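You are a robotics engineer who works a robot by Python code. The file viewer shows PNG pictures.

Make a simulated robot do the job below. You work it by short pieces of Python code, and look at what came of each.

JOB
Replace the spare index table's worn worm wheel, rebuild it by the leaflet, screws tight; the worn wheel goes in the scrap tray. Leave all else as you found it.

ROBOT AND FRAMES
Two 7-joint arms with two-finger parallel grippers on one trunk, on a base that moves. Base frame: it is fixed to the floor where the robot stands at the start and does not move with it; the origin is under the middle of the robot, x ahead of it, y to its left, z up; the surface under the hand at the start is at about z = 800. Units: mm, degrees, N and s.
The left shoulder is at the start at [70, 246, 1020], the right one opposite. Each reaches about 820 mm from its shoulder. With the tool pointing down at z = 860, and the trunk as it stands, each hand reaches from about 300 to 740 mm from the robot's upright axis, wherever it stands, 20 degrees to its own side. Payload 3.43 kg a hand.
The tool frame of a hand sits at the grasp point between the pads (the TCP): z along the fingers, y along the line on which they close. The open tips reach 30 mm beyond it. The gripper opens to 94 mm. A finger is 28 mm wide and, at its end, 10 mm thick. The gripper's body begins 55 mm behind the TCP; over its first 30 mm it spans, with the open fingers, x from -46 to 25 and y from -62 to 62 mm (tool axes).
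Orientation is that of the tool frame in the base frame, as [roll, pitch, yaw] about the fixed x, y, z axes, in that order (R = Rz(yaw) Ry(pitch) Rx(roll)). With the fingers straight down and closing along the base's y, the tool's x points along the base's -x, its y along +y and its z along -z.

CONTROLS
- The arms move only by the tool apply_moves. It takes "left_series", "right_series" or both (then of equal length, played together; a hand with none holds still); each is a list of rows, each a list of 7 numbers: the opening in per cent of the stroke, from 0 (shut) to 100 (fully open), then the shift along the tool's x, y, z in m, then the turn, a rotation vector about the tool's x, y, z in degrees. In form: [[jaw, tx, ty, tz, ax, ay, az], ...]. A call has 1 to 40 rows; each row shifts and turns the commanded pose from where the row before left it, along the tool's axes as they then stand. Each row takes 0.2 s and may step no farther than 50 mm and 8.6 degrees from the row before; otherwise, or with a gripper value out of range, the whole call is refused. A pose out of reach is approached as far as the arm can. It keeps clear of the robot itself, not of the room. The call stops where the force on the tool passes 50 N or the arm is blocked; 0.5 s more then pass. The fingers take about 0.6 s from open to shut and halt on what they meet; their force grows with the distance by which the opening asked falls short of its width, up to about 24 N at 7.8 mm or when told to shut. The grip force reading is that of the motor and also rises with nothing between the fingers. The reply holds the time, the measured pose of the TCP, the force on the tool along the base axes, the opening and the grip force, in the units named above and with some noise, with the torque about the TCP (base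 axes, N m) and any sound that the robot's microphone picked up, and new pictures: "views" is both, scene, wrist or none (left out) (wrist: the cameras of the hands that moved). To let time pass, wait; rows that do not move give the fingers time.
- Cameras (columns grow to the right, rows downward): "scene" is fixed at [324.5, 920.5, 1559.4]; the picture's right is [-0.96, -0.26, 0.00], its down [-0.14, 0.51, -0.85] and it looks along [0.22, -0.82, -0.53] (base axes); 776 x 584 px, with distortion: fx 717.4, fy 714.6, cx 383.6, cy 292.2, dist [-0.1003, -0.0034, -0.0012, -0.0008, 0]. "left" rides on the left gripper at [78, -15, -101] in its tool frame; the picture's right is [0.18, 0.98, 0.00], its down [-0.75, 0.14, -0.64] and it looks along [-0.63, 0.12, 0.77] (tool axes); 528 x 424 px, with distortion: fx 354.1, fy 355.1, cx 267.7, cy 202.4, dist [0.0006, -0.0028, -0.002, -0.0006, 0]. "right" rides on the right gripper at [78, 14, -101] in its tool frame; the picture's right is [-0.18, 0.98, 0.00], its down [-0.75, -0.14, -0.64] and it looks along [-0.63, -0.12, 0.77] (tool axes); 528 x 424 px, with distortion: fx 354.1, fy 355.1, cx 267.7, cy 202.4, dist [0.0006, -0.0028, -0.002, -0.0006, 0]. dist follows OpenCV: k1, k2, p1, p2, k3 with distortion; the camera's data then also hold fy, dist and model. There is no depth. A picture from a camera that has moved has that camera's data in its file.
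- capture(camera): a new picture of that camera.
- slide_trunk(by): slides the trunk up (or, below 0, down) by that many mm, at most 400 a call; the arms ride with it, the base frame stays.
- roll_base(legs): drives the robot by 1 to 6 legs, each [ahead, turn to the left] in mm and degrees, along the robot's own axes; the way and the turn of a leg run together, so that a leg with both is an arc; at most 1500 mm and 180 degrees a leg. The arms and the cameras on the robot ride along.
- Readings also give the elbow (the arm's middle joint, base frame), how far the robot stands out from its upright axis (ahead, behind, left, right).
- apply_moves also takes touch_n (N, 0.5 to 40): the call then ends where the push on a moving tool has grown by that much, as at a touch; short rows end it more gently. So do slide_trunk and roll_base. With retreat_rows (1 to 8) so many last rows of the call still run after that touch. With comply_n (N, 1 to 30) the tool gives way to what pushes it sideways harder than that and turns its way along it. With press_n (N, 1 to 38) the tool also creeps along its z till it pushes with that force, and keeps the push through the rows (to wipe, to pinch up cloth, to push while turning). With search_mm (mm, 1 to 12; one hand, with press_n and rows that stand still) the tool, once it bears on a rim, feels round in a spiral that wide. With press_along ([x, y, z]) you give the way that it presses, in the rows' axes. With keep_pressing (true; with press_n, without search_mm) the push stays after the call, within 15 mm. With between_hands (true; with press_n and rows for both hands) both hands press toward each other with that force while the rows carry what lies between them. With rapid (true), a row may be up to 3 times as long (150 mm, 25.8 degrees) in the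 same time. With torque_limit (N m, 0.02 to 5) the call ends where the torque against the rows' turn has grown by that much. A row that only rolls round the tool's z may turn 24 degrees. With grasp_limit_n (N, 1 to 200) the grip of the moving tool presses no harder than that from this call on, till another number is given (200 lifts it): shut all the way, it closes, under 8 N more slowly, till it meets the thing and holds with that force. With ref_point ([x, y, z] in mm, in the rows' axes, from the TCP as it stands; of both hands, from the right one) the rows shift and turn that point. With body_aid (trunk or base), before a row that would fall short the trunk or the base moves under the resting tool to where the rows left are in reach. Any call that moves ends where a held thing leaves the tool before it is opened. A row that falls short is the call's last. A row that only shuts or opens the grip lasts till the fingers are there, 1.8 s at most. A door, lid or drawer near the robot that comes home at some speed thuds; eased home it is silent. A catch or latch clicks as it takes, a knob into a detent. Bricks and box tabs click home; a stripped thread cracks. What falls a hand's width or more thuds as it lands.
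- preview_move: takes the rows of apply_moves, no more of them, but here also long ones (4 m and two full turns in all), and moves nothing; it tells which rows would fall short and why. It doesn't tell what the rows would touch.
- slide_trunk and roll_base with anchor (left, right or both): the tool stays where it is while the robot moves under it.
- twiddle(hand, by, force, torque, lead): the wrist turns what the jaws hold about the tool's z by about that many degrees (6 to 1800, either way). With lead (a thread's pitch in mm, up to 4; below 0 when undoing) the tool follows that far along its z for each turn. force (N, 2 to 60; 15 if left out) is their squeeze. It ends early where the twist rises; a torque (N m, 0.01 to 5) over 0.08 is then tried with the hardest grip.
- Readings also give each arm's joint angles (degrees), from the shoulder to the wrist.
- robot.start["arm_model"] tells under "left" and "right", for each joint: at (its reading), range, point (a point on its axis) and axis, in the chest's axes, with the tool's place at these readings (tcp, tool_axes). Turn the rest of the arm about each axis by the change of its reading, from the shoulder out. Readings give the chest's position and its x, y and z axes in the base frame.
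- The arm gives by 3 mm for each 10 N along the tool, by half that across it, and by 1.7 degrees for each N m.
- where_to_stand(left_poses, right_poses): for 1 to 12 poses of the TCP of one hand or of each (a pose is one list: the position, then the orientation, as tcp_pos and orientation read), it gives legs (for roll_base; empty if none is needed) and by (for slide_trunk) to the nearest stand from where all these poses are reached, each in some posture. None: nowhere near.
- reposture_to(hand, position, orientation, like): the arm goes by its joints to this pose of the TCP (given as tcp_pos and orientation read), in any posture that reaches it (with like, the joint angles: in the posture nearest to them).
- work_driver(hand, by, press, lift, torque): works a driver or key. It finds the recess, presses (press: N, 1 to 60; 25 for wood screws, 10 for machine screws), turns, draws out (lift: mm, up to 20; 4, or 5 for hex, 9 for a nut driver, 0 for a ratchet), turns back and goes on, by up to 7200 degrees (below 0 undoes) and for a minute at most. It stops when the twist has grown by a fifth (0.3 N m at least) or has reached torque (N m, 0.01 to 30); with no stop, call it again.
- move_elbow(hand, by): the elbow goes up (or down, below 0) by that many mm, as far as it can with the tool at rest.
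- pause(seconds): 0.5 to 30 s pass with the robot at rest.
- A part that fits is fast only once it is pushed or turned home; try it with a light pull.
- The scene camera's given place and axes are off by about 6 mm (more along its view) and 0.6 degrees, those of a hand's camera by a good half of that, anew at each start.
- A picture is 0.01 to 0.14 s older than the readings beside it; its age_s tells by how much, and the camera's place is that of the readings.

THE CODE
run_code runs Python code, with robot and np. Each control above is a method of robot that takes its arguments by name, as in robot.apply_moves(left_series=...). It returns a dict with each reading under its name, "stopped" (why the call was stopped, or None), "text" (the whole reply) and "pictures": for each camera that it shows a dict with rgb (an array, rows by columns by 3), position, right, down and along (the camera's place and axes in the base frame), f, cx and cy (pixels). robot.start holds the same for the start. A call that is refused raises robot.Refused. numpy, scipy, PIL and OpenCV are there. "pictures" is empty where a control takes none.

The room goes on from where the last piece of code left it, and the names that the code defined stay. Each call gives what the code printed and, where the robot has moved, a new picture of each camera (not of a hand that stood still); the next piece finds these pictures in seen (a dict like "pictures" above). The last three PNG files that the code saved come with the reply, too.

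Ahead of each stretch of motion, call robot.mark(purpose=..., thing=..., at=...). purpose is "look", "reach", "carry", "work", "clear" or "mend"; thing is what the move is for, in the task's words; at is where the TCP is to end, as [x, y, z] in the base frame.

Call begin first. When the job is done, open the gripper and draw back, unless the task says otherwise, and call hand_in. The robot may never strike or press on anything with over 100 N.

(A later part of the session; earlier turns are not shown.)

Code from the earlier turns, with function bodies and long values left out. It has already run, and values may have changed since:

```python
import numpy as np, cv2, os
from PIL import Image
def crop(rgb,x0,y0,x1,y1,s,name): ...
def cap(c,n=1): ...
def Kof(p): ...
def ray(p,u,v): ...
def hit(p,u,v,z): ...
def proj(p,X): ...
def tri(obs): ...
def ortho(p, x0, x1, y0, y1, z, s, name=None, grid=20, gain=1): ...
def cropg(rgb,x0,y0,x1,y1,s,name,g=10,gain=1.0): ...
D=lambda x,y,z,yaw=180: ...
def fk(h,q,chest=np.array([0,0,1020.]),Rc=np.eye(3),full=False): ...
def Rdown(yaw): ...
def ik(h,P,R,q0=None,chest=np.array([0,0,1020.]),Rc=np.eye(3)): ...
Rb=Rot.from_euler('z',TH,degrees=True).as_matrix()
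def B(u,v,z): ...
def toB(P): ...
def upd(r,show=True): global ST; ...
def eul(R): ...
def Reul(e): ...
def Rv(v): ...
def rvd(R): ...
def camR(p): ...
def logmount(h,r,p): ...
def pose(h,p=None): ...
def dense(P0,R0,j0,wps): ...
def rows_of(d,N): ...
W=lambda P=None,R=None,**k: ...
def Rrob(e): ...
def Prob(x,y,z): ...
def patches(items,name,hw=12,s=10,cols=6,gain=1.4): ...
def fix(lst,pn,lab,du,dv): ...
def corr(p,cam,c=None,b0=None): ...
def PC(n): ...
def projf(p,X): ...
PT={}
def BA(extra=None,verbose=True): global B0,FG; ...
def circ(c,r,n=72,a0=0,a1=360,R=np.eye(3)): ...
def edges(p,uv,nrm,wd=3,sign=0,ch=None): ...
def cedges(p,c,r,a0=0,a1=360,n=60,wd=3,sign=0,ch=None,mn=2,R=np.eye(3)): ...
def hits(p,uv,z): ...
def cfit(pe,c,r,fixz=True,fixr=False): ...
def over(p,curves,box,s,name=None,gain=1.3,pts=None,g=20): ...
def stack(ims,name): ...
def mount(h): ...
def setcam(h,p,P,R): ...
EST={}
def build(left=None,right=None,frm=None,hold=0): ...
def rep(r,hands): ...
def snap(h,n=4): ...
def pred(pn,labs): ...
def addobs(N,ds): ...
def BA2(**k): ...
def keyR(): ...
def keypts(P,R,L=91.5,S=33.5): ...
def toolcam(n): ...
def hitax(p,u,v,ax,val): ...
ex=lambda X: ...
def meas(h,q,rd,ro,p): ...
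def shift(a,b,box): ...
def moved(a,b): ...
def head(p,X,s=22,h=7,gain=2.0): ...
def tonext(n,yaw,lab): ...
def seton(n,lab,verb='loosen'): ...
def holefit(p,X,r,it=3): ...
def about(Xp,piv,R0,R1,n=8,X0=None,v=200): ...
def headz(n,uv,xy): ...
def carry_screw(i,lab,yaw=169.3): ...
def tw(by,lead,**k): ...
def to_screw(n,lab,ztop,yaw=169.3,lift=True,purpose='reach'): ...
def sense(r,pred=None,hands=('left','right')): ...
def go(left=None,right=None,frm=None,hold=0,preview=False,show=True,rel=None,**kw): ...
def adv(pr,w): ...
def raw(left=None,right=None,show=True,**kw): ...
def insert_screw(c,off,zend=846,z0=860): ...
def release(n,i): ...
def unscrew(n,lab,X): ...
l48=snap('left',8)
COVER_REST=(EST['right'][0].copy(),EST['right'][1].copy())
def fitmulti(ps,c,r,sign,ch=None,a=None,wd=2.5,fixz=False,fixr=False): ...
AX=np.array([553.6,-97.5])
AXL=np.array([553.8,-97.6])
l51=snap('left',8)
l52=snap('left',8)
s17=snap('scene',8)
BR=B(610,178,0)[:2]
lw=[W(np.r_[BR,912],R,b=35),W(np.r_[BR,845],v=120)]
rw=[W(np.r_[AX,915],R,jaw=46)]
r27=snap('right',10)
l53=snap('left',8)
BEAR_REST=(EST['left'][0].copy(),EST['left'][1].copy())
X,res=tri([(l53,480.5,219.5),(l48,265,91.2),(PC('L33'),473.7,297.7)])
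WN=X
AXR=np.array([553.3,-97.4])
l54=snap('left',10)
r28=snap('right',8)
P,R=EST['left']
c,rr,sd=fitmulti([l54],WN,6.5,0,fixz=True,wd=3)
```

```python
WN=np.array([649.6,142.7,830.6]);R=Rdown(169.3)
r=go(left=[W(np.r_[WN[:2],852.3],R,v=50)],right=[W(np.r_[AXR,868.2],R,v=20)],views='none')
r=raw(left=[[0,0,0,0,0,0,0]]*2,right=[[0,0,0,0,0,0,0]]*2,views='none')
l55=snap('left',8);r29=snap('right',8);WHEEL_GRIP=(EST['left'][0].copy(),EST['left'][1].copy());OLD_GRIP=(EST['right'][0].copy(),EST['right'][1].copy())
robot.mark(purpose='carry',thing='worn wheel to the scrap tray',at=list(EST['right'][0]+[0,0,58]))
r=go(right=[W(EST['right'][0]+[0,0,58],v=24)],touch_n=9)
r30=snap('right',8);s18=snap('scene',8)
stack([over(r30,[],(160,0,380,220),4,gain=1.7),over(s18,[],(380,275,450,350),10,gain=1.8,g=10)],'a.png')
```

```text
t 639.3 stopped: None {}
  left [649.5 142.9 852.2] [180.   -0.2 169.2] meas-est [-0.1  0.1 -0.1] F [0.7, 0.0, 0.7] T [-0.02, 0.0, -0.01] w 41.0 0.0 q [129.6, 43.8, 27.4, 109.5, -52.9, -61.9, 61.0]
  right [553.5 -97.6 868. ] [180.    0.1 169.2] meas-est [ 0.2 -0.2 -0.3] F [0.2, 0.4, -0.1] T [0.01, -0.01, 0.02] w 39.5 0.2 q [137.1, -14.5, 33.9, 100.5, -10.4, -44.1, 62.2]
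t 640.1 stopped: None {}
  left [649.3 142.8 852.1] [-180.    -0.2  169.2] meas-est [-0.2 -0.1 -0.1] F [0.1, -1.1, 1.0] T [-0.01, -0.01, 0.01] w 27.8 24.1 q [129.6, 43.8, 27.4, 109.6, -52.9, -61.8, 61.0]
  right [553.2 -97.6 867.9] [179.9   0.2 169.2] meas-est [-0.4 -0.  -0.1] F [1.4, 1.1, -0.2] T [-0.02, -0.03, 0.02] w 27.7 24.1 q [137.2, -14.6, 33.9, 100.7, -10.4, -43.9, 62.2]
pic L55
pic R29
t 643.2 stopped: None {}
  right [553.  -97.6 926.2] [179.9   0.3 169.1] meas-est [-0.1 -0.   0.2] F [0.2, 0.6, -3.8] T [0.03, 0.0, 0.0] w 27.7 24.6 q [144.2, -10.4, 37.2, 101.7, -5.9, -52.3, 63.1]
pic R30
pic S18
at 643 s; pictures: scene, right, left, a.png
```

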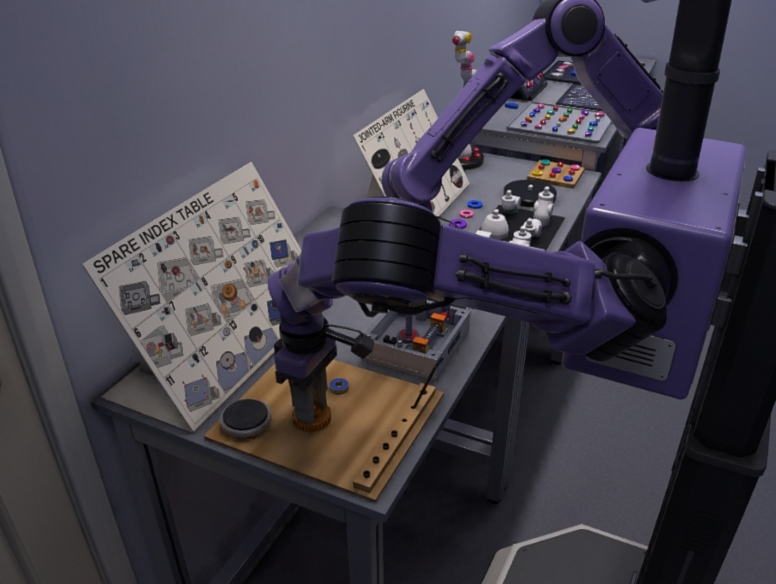

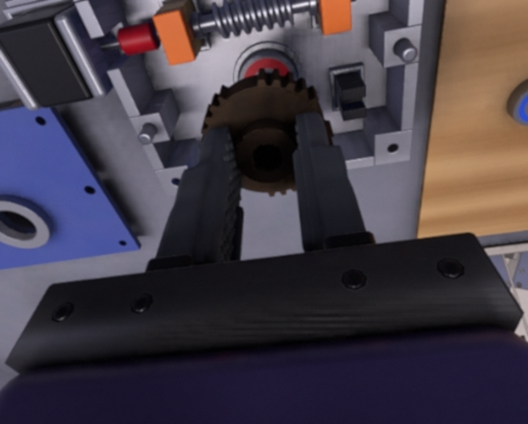

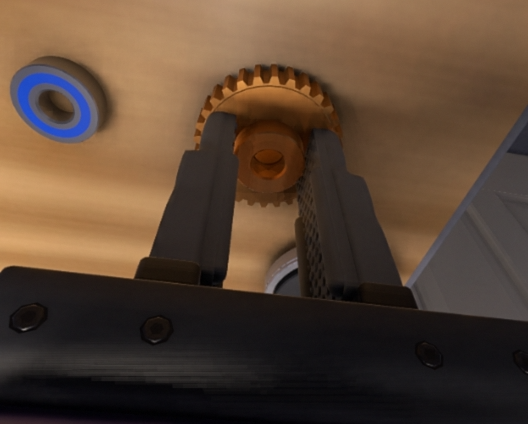

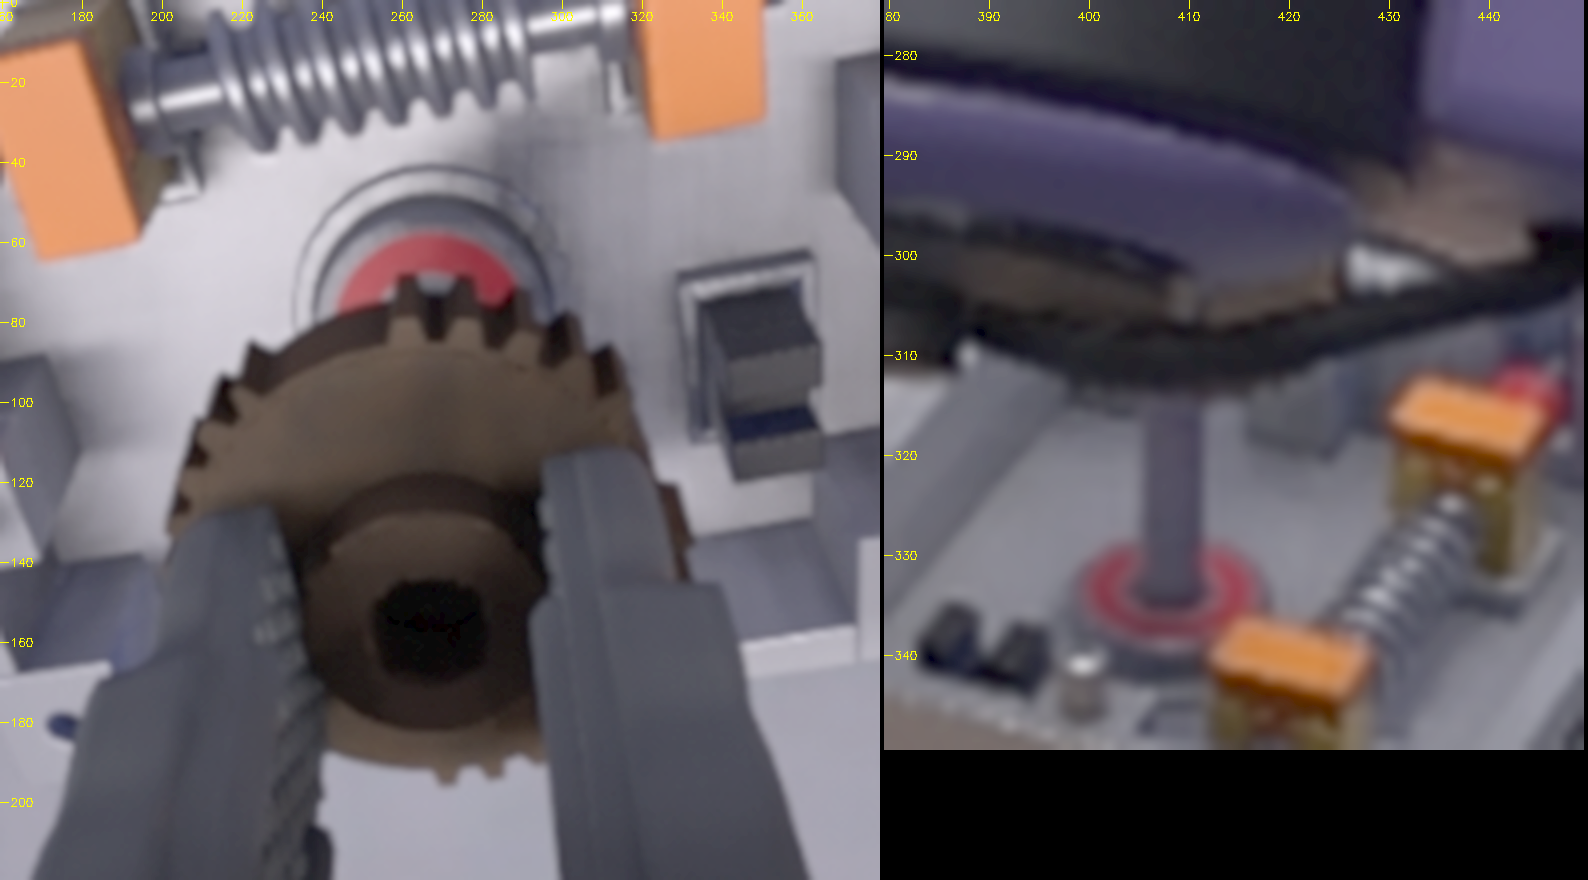

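```python
def orthoB(p,u0,u1,v0,v1,z,s,gain=1.4,grid=10):
    q=dict(p);q['position']=Rb.T@p['position']
    for k in('right','down','along'): q[k]=Rb.T@p[k]
    a=ortho(q,u0,u1,v0,v1,z,s,None,0);a=np.ascontiguousarray(np.clip(255*(a/255.)**(1/gain),0,255).astype(np.uint8))
    for x in np.arange(np.ceil(u0/grid)*grid,u1,grid):
        r=int((u1-x)*s);cv2.putText(a,str(int(x)),(2,r+4),0,.4,(255,255,0),1)
        for y in np.arange(np.ceil(v0/grid)*grid,v1,grid): cv2.circle(a,(int((v1-y)*s),r),1,(0,255,0),-1)
    for y in np.arange(np.ceil(v0/grid)*grid,v1,grid): cv2.putText(a,str(int(y)),(int((v1-y)*s)-10,12),0,.4,(255,255,0),1)
    return a
print(toB([*AXR,0]))
ims=[orthoB(p,505,550,-20,40,829.5,12) for p in(PC('L50'),PC('R27'),PC('R30'),PC('L52'))]
Image.fromarray(np.vstack([np.hstack(ims[:2]),np.hstack(ims[2:])])).save('a.png')
w=toB(WN);print(w)
stack([orthoB(l48,w[0]-35,w[0]+35,w[1]-35,w[1]+35,821,11,1.0),orthoB(l55,w[0]-35,w[0]+35,w[1]-35,w[1]+35,821,11,1.0)],'b.png')
```

```text
[561.8   7.    0. ]
[611.8 260.8 830.6]
at 643 s; pictures: a.png, b.png
```

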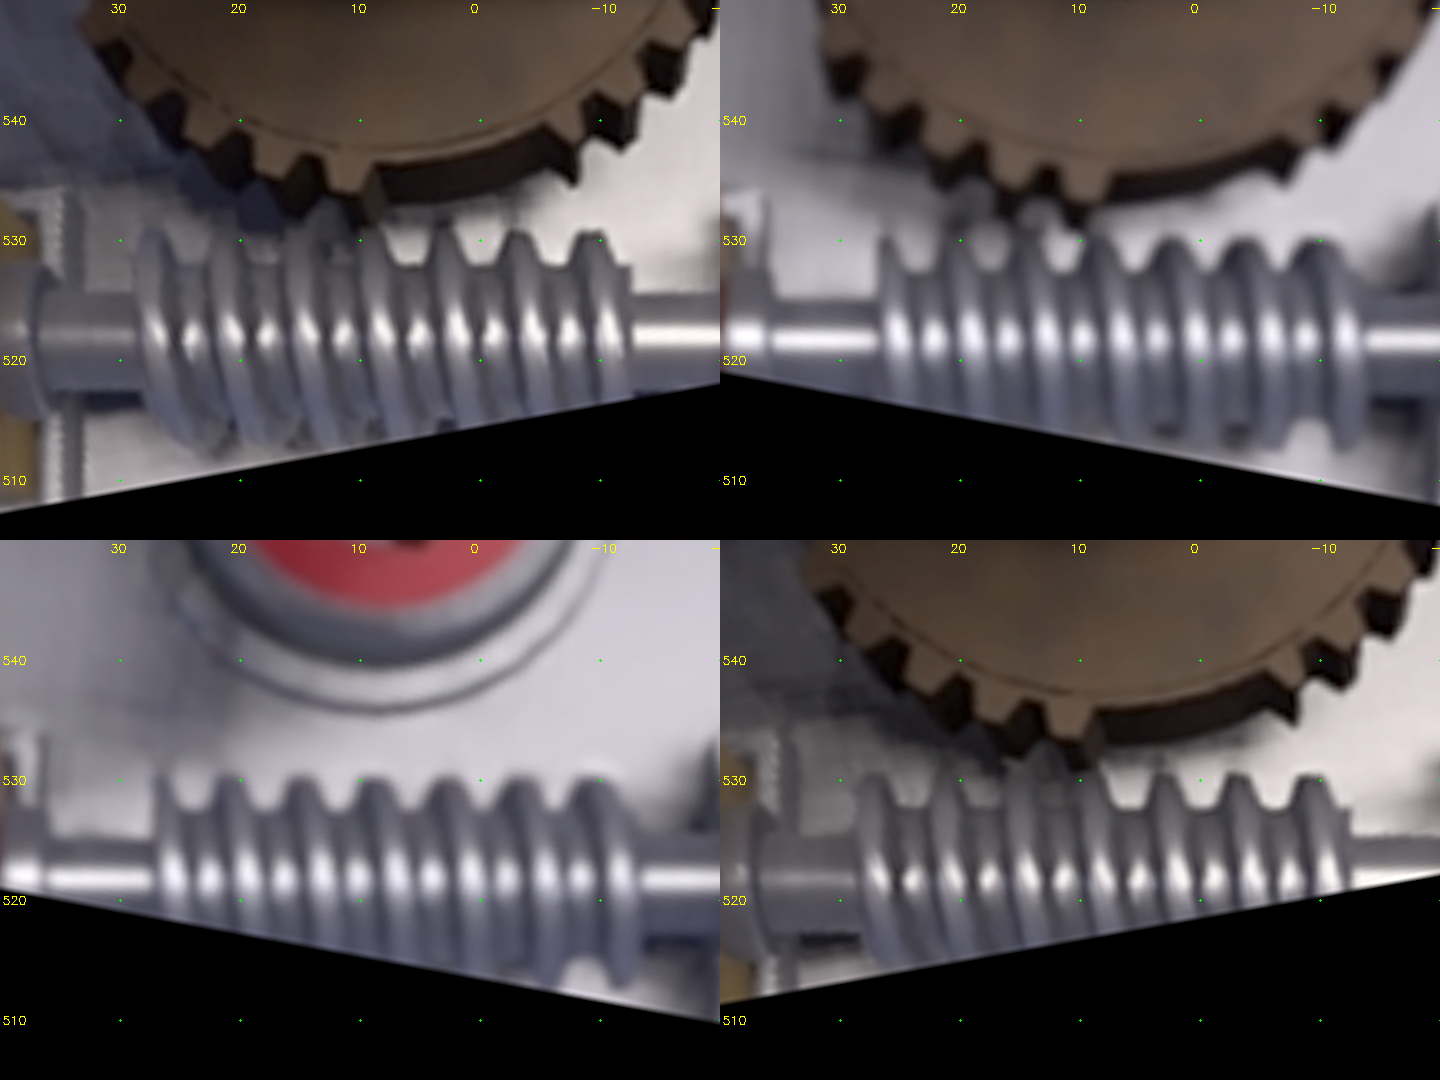

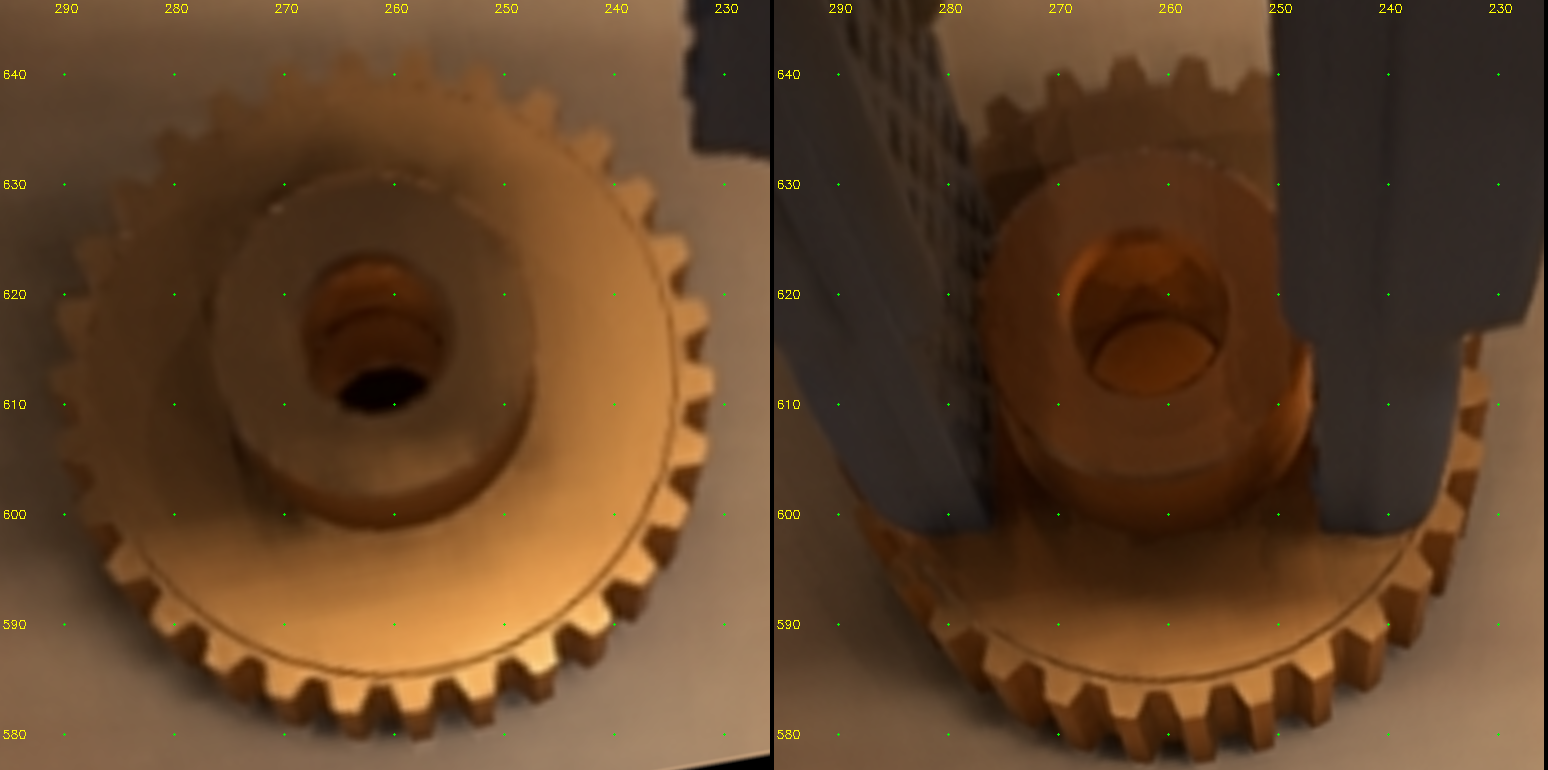

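```python
tb=toolcam('L51');tw_=toolcam('L55')
cb=fitmulti([tb],[0,0,21.7],13,-1,ch=(-1,0,1),a=[(-130,130)],fixz=True);print('bearing in hand',cb)
cw=fitmulti([tw_],[0,0,21.5],6.6,0,fixz=True,wd=2);print('bore in hand',cw)
cw2=fitmulti([tw_],[0,0,31.1],26.9,0,a=[(-50,50)],fixz=True,fixr=True,wd=1.5);print(cw2)
stack([over(tb,[circ(cb[0],cb[1],30)],(220,115,320,215),7,gain=1.6),over(tw_,[circ(cw[0],cw[1],20),circ(cw[0],14,30)],(220,115,320,215),7,gain=1.6)],'b.png')
TR=B(812,-200,0)[:2];R=Rdown(169.3);P=EST['left'][0]
rw=[W(B(680,-165,930),R,b=70),W(np.r_[TR,915],b=35),W(np.r_[TR,860],v=110)]
lw=[W(P+[0,0,85],b=40,v=150),W(np.r_[AXL,940],Rdown(165.5),b=12,v=170),W(np.r_[AXL,925],v=60)]
go(left=lw,right=rw,preview=True)
```

```text
bearing in hand (array([-0.8,  0.2, 21.7]), np.float64(13.100739563808803), np.float64(0.1893357626393913))
bore in hand (array([ 0. , -0.2, 21.5]), np.float64(6.584010473283363), np.float64(0.45290331289359376))
(array([-0.1,  0. , 31.1]), np.float64(26.9), np.float64(0.3663091481924094))
14 rows: every row is in reach
at 643 s; pictures: scene, b.png
```

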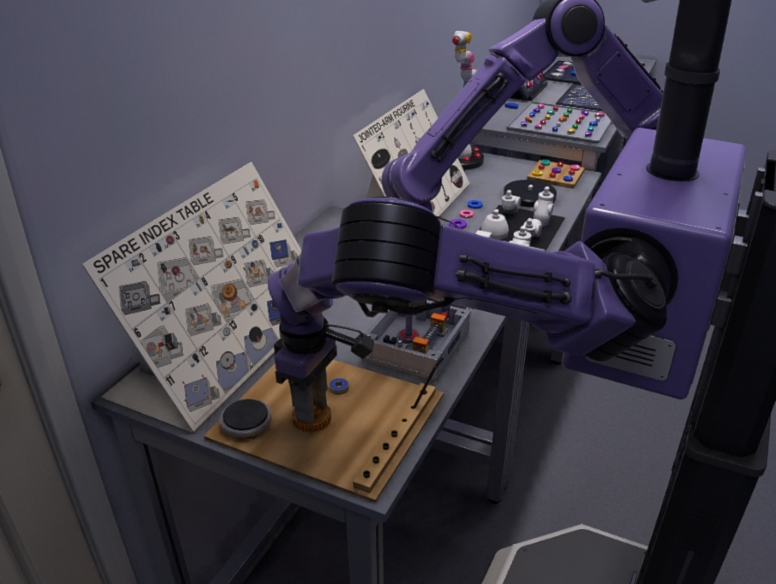

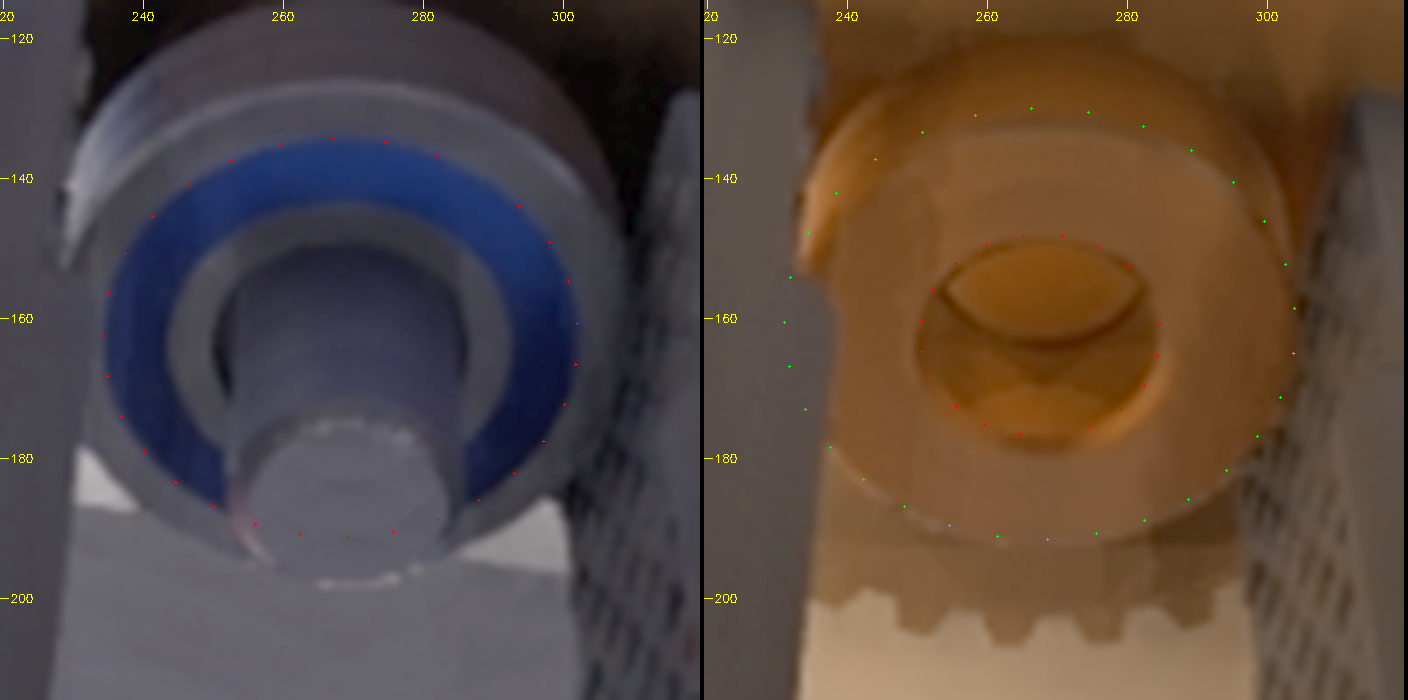

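```python
AXL=np.array([553.5,-97.4]);lw=[W(P+[0,0,85],b=40,v=150),W(np.r_[AXL,940],Rdown(165.5),b=12,v=170),W(np.r_[AXL,925],v=60)]
robot.mark(purpose='carry',thing='worn wheel to the scrap tray (right hand), new wheel to the shaft (left hand)',at=[*TR,848])
r=go(left=lw,right=rw,views='none')
r=go(right=[W(np.r_[TR,842],v=15)],touch_n=4.5)
l56=snap('left',8);r31=snap('right',6);s19=snap('scene',8)
N=[('L56','pinL',*projf(l56,PT['pinL'])[0]),('L56','pinR',*projf(l56,PT['pinR'])[0]),('L52','pinL',*projf(PC('L52'),PT['pinL'])[0]),('L52','pinR',*projf(PC('L52'),PT['pinR'])[0]),('L50','pinL',*projf(PC('L50'),PT['pinL'])[0]),('L50','pinR',*projf(PC('L50'),PT['pinR'])[0])];patches(N,'a.png')
```

```text
t 646.9 stopped: None {}
  left [553.3 -96.9 925.9] [179.9  -0.2 165.4] meas-est [ 0. -0. -0.] F [-1.0, 0.1, -3.3] T [-0.01, 0.0, -0.01] w 27.8 23.9 q [130.8, 9.5, 49.2, 105.7, -33.9, -64.9, 83.5]
  right [ 759.8 -348.1  859.9] [-179.9   -0.1  169.2] meas-est [0.1 0.  0.1] F [-0.3, 0.7, -3.7] T [0.0, 0.03, 0.0] w 27.7 23.9 q [98.4, 1.3, 25.1, 30.3, -2.3, -84.3, 35.1]
t 648.6 stopped: stopped in row 6 (right hand): the force on the tool changed by as much as was asked; the commanded pose now lies on the row's line, as far along as the tool got {'stopped in row 6 (right hand)': "the force on the tool changed by as much as was asked; the commanded pose now lies on the row's line, as far along as the tool got"}
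  right [ 761.  -347.3  852.4] [-179.9   -0.1  169.2] meas-est [0. 0. 0.] F [0.2, 0.0, -0.2] T [0.03, -0.02, 0.03] w 27.7 24.2 q [96.7, 0.7, 25.1, 28.1, -2.1, -84.6, 34.8]
pic L56
pic R31
pic S19
at 649 s; pictures: scene, right, left, a.png
```

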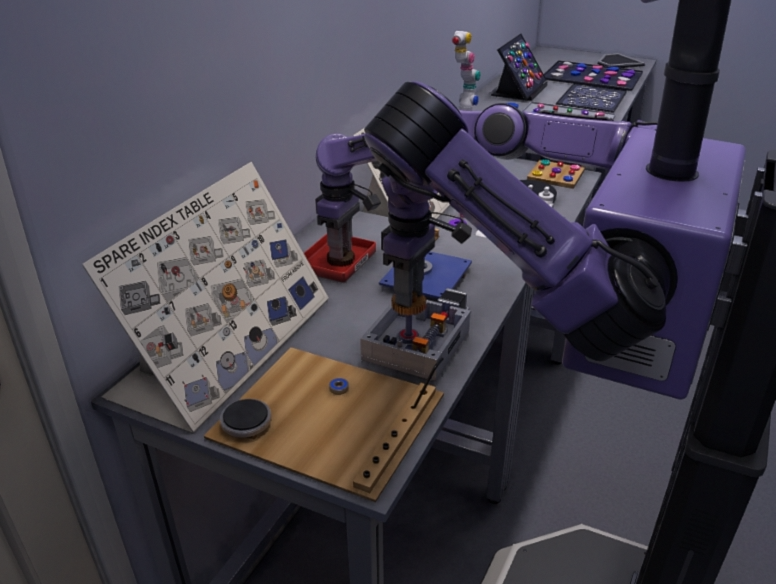

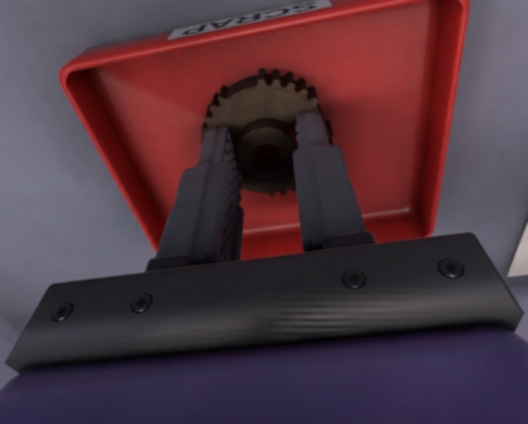

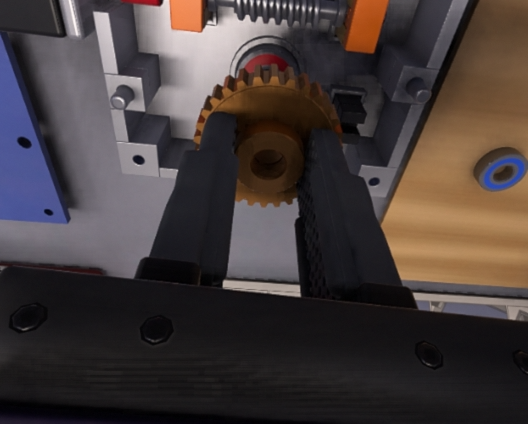

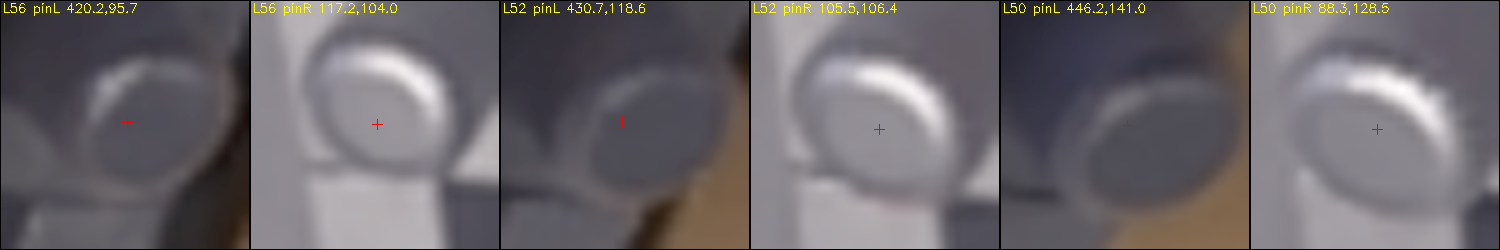

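```python
P,R=EST['right']
robot.mark(purpose='clear',thing='worn wheel in the scrap tray',at=list(np.r_[COVER_REST[0][:2],900]))
r=go(right=[W(P,jaw=42,b=.5,v=40),W(P+[-3,0,60],b=30,v=150),W(np.r_[COVER_REST[0][:2],900],Rdown(259.3),jaw=68)],views='none')
R=Rdown(165.5)
robot.mark(purpose='carry',thing='new wheel onto the shaft',at=[*AXL,867])
r=go(left=[W(np.r_[AXL,921],R,v=20,b=1),W(np.r_[AXL,905],v=12,b=1),W(np.r_[AXL,862],v=22)],touch_n=5)
l57=snap('left',8);s20=snap('scene',8)
stack([over(l57,[],(170,10,370,220),4,gain=1.5),over(s20,[],(380,285,450,355),12,gain=1.8,g=10)],'a.png')
```

```text
t 652.9 stopped: None {}
  right [ 584.4 -326.   899.7] [-179.9    0.1 -100.9] meas-est [-0.2  0.1 -0. ] F [-0.8, -0.7, 0.8] T [0.04, -0.03, 0.01] w 64.2 0.1 q [131.1, 30.0, 32.2, 102.6, -38.9, -64.1, -30.4]
t 657.2 stopped: stopped in row 18 (left hand): the force on the tool changed by as much as was asked; the commanded pose now lies on the row's line, as far along as the tool got {'stopped in row 18 (left hand)': "the force on the tool changed by as much as was asked; the commanded pose now lies on the row's line, as far along as the tool got"}
  left [553.9 -97.6 865.7] [179.9  -0.2 165.4] meas-est [0. 0. 0.] F [-0.4, -0.9, -2.4] T [0.02, -0.01, 0.0] w 27.8 23.9 q [124.7, 5.7, 45.1, 104.3, -41.0, -56.8, 83.5]
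pic L57
pic S20
at 657 s; pictures: scene, right, left, a.png
```

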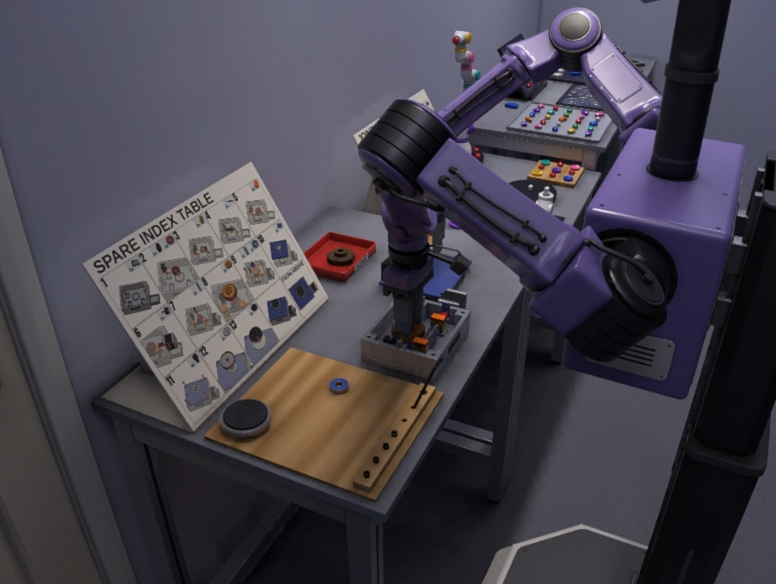

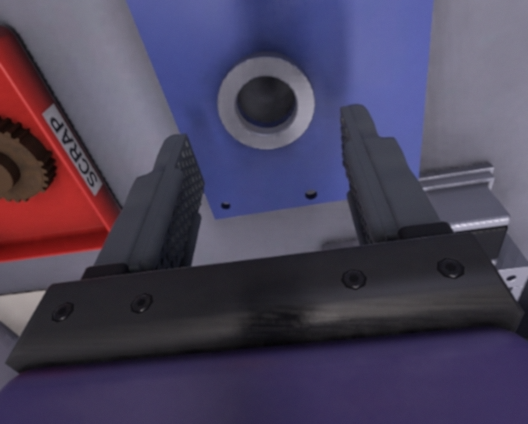

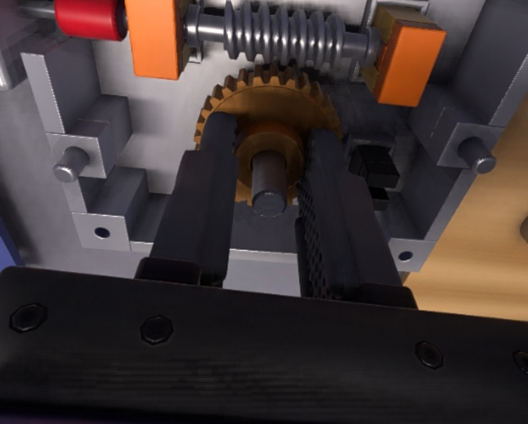

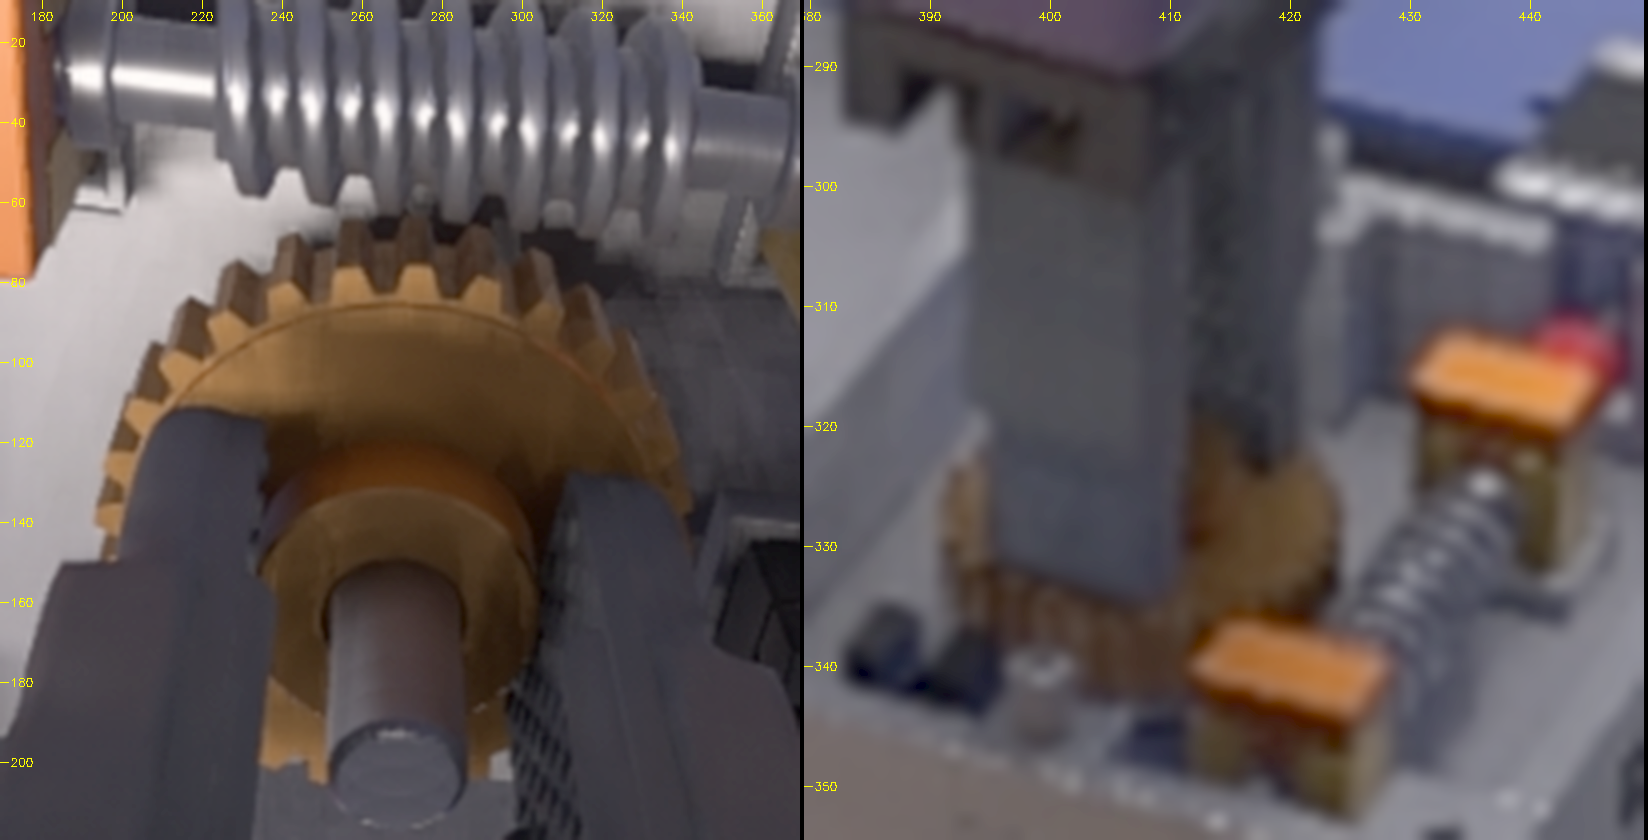

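```python
P,R=EST['left'];R=Rdown(169.3);Q=BEAR_REST[0]
robot.mark(purpose='reach',thing='blue bearing on the board',at=list(Q))
r=go(left=[W(P,jaw=42,b=.5,v=40),W(P+[0,0,52],b=12,v=140),W(np.r_[Q[:2],915],R,jaw=46,b=35),W(np.r_[Q[:2],852],v=110)],views='none')
l58=snap('left',8);s21=snap('scene',10);P,R=EST['left']
c,rr,sd=fitmulti([l58],np.r_[Q[:2],Q[2]-21.7],13.1,-1,ch=(-1,0,1),fixz=True);print(c,rr,sd,R.T@(c-P))
stack([over(s17,[],(385,305,435,350),12,gain=1.8,g=10),over(s21,[],(385,305,435,350),12,gain=1.8,g=10),over(l58,[circ(c,rr,30)],(215,90,320,195),4)],'a.png')
```

```text
t 660.4 stopped: None {}
  left [631.6  61.5 851.6] [-180.    -0.1  169.3] meas-est [-0.1 -0.  -0.1] F [0.8, 0.4, -0.8] T [0.01, -0.03, 0.02] w 43.7 0.1 q [126.5, 30.7, 32.7, 109.1, -49.9, -57.6, 69.6]
pic L58
pic S21
[632.7  61.6 816.2] 13.080254265244243 0.0772234377645486 [-1.1  0.3 35.3]
at 660 s; pictures: scene, left, a.png
```

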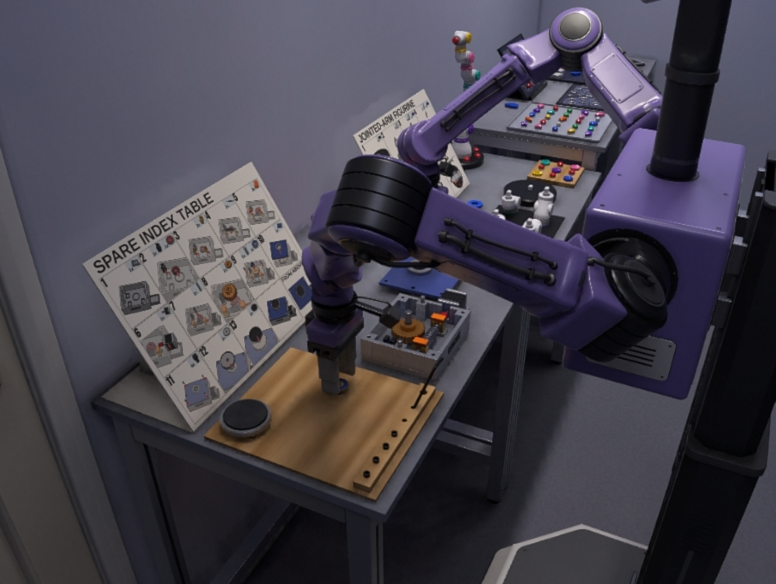

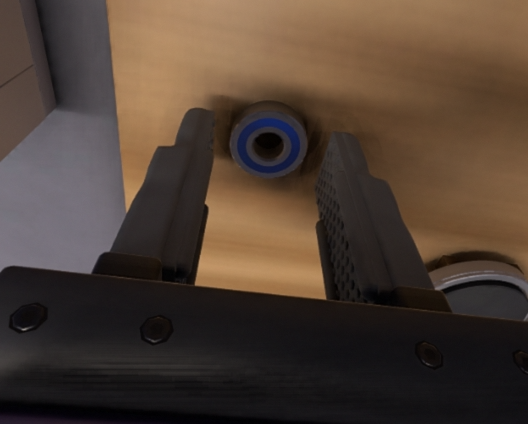

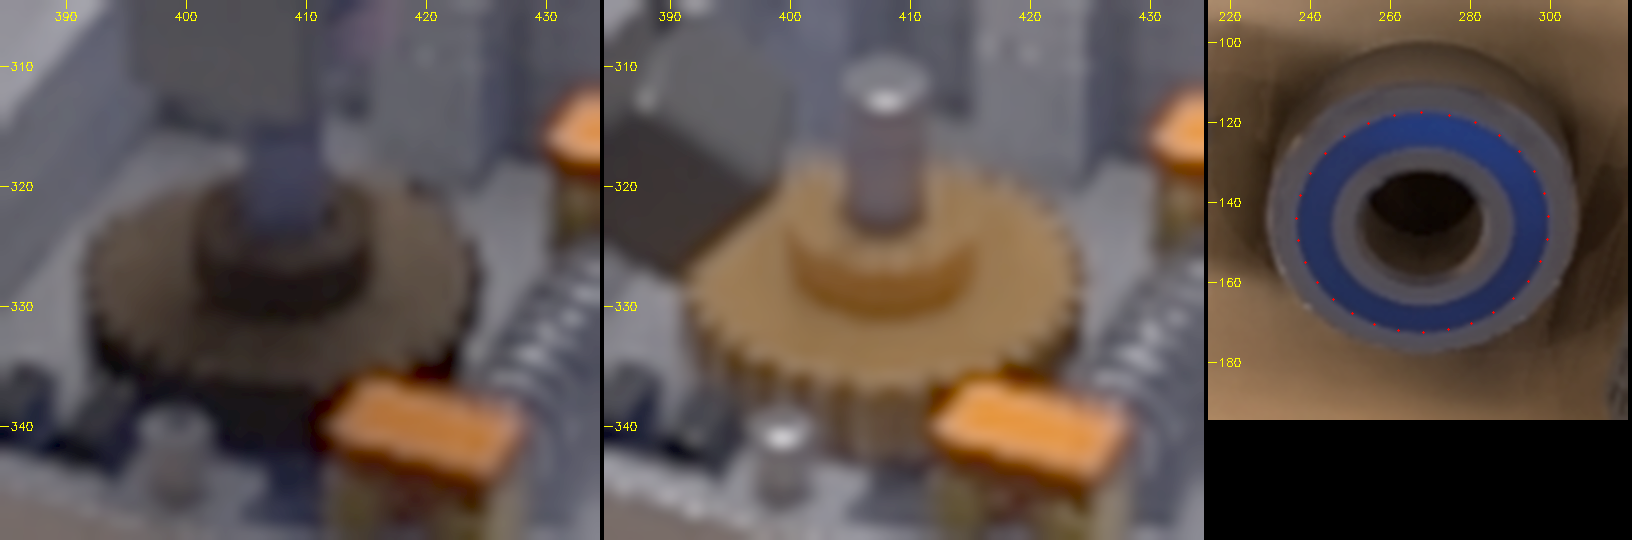

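```python
R=Rdown(169.3)
r=go(left=[W([632.4,61.6,837.9],R,v=50)],views='none');r=raw(left=[[0,0,0,0,0,0,0]]*2,views='none')
P=EST['left'][0]
robot.mark(purpose='carry',thing='blue bearing onto the shaft',at=[*AXL,877])
r=go(left=[W(P+[0,0,85],b=40,v=150),W(np.r_[AXL,922],R,b=10,v=170),W(np.r_[AXL,910],v=60)],views='none')
l59=snap('left',8);t=toolcam('L59');cb2=fitmulti([t],[0,0,21.7],13,-1,ch=(-1,0,1),fixz=True);print('bearing in hand',cb2,'before',fitmulti([toolcam('L52')],[0,0,21.7],13,-1,ch=(-1,0,1),fixz=True))
P,R=EST['left']
N=[(n,l,*projf(PC(n),PT[l])[0]) for n in('L59','L52') for l in('pinL','pinR')];patches(N,'a.png',cols=4)
over(l59,[circ(np.r_[AXL+[.5,0],844.3],6.5,20),circ(np.r_[AXL+[.5,0],844.3],14,30)],(220,60,320,200),6,'b.png',gain=1.4);
```

```text
t 661.2 stopped: None {}
  left [632.8  61.6 838. ] [-180.    -0.1  169.3] meas-est [ 0.3 -0.   0. ] F [-0.4, -0.3, 0.6] T [0.0, -0.02, -0.01] w 43.7 0.0 q [124.7, 29.8, 32.2, 108.1, -51.1, -55.8, 69.4]
t 661.9 stopped: None {}
  left [633.   61.6 837.8] [-180.    -0.   169.3] meas-est [ 0.3  0.  -0.2] F [0.3, 0.4, -1.1] T [0.0, 0.02, -0.01] w 30.9 23.7 q [124.7, 29.7, 32.1, 108.1, -51.3, -55.6, 69.4]
t 664.6 stopped: None {}
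  left [553.3 -97.8 910.8] [-179.8    0.2  169.4] meas-est [-0.  -0.   0.2] F [0.0, 0.1, -0.8] T [-0.05, -0.01, 0.03] w 30.9 23.8 q [130.9, 7.5, 46.9, 105.9, -34.5, -60.7, 86.0]
pic L59
bearing in hand (array([ 0.1,  0.2, 21.7]), np.float64(13.122351447128526), np.float64(0.09377371933791794)) before (array([-0.8,  0.2, 21.7]), np.float64(13.094887901498714), np.float64(0.09219439262942765))
at 665 s; pictures: scene, left, a.png, b.png
```

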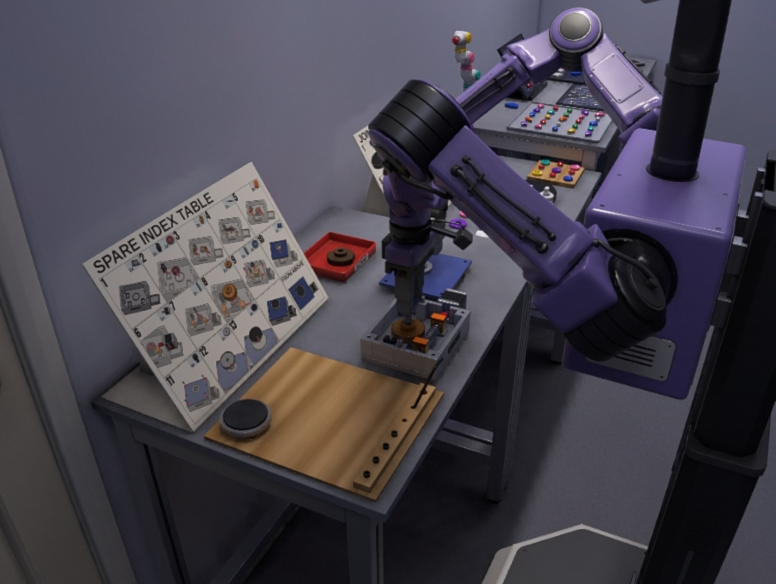

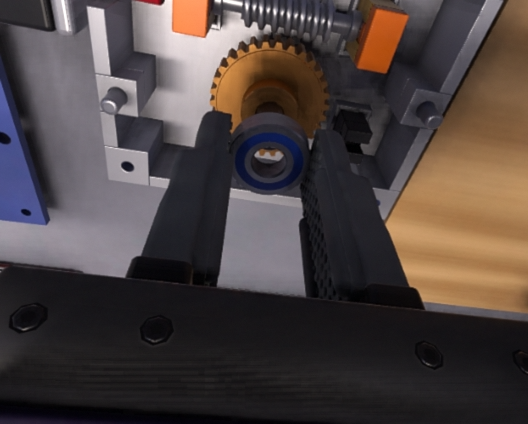

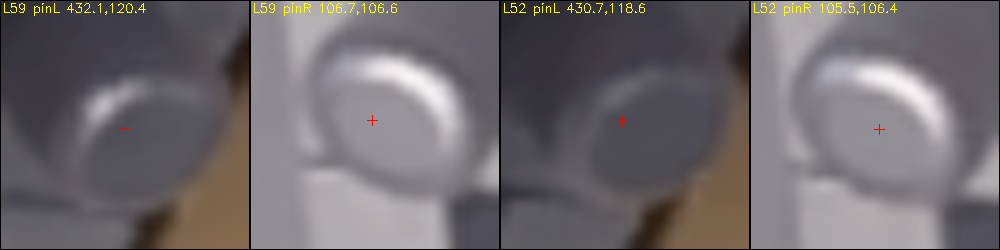

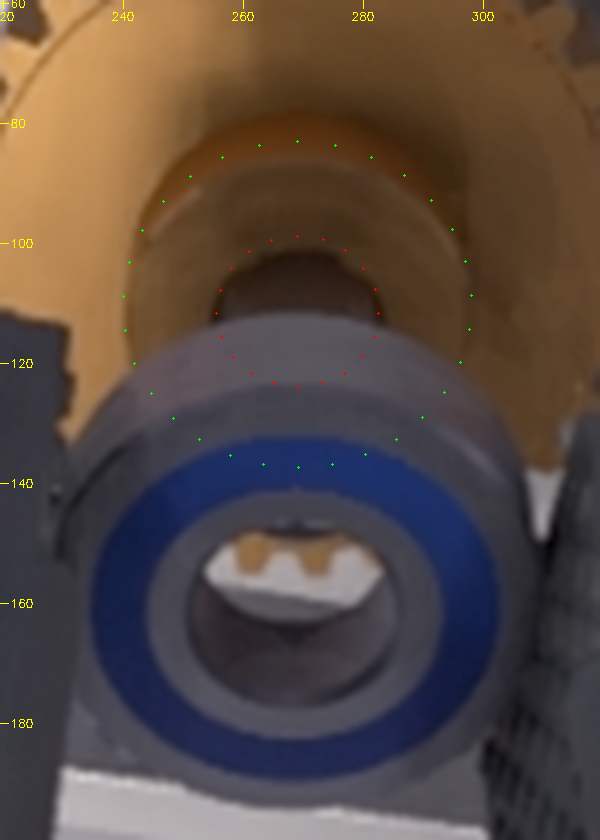

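```python
P,R=EST['left'];T=P+R@[-1.75,.65,0];print(T)
r=go(left=[W(np.r_[T[:2],906],v=20,b=1),W(np.r_[T[:2],895],v=12,b=1),W(np.r_[T[:2],872],v=20)],touch_n=4)
l60=snap('left',8);s22=snap('scene',8)
stack([over(PC('L51'),[],(200,90,340,220),5,gain=1.5),over(l60,[],(200,90,340,220),5,gain=1.5)],'a.png')
```

```text
[555.2 -97.5 910.8]
t 667.7 stopped: stopped in row 12 (left hand): the force on the tool changed by as much as was asked; the commanded pose now lies on the row's line, as far along as the tool got {'stopped in row 12 (left hand)': "the force on the tool changed by as much as was asked; the commanded pose now lies on the row's line, as far along as the tool got"}
  left [556.3 -97.6 876.1] [-179.8    0.3  169.4] meas-est [0. 0. 0.] F [-0.2, 0.4, 0.2] T [0.01, 0.0, 0.01] w 30.9 24.1 q [127.0, 5.5, 44.6, 104.7, -38.8, -56.3, 86.0]
pic L60
pic S22
at 668 s; pictures: scene, left, a.png
```

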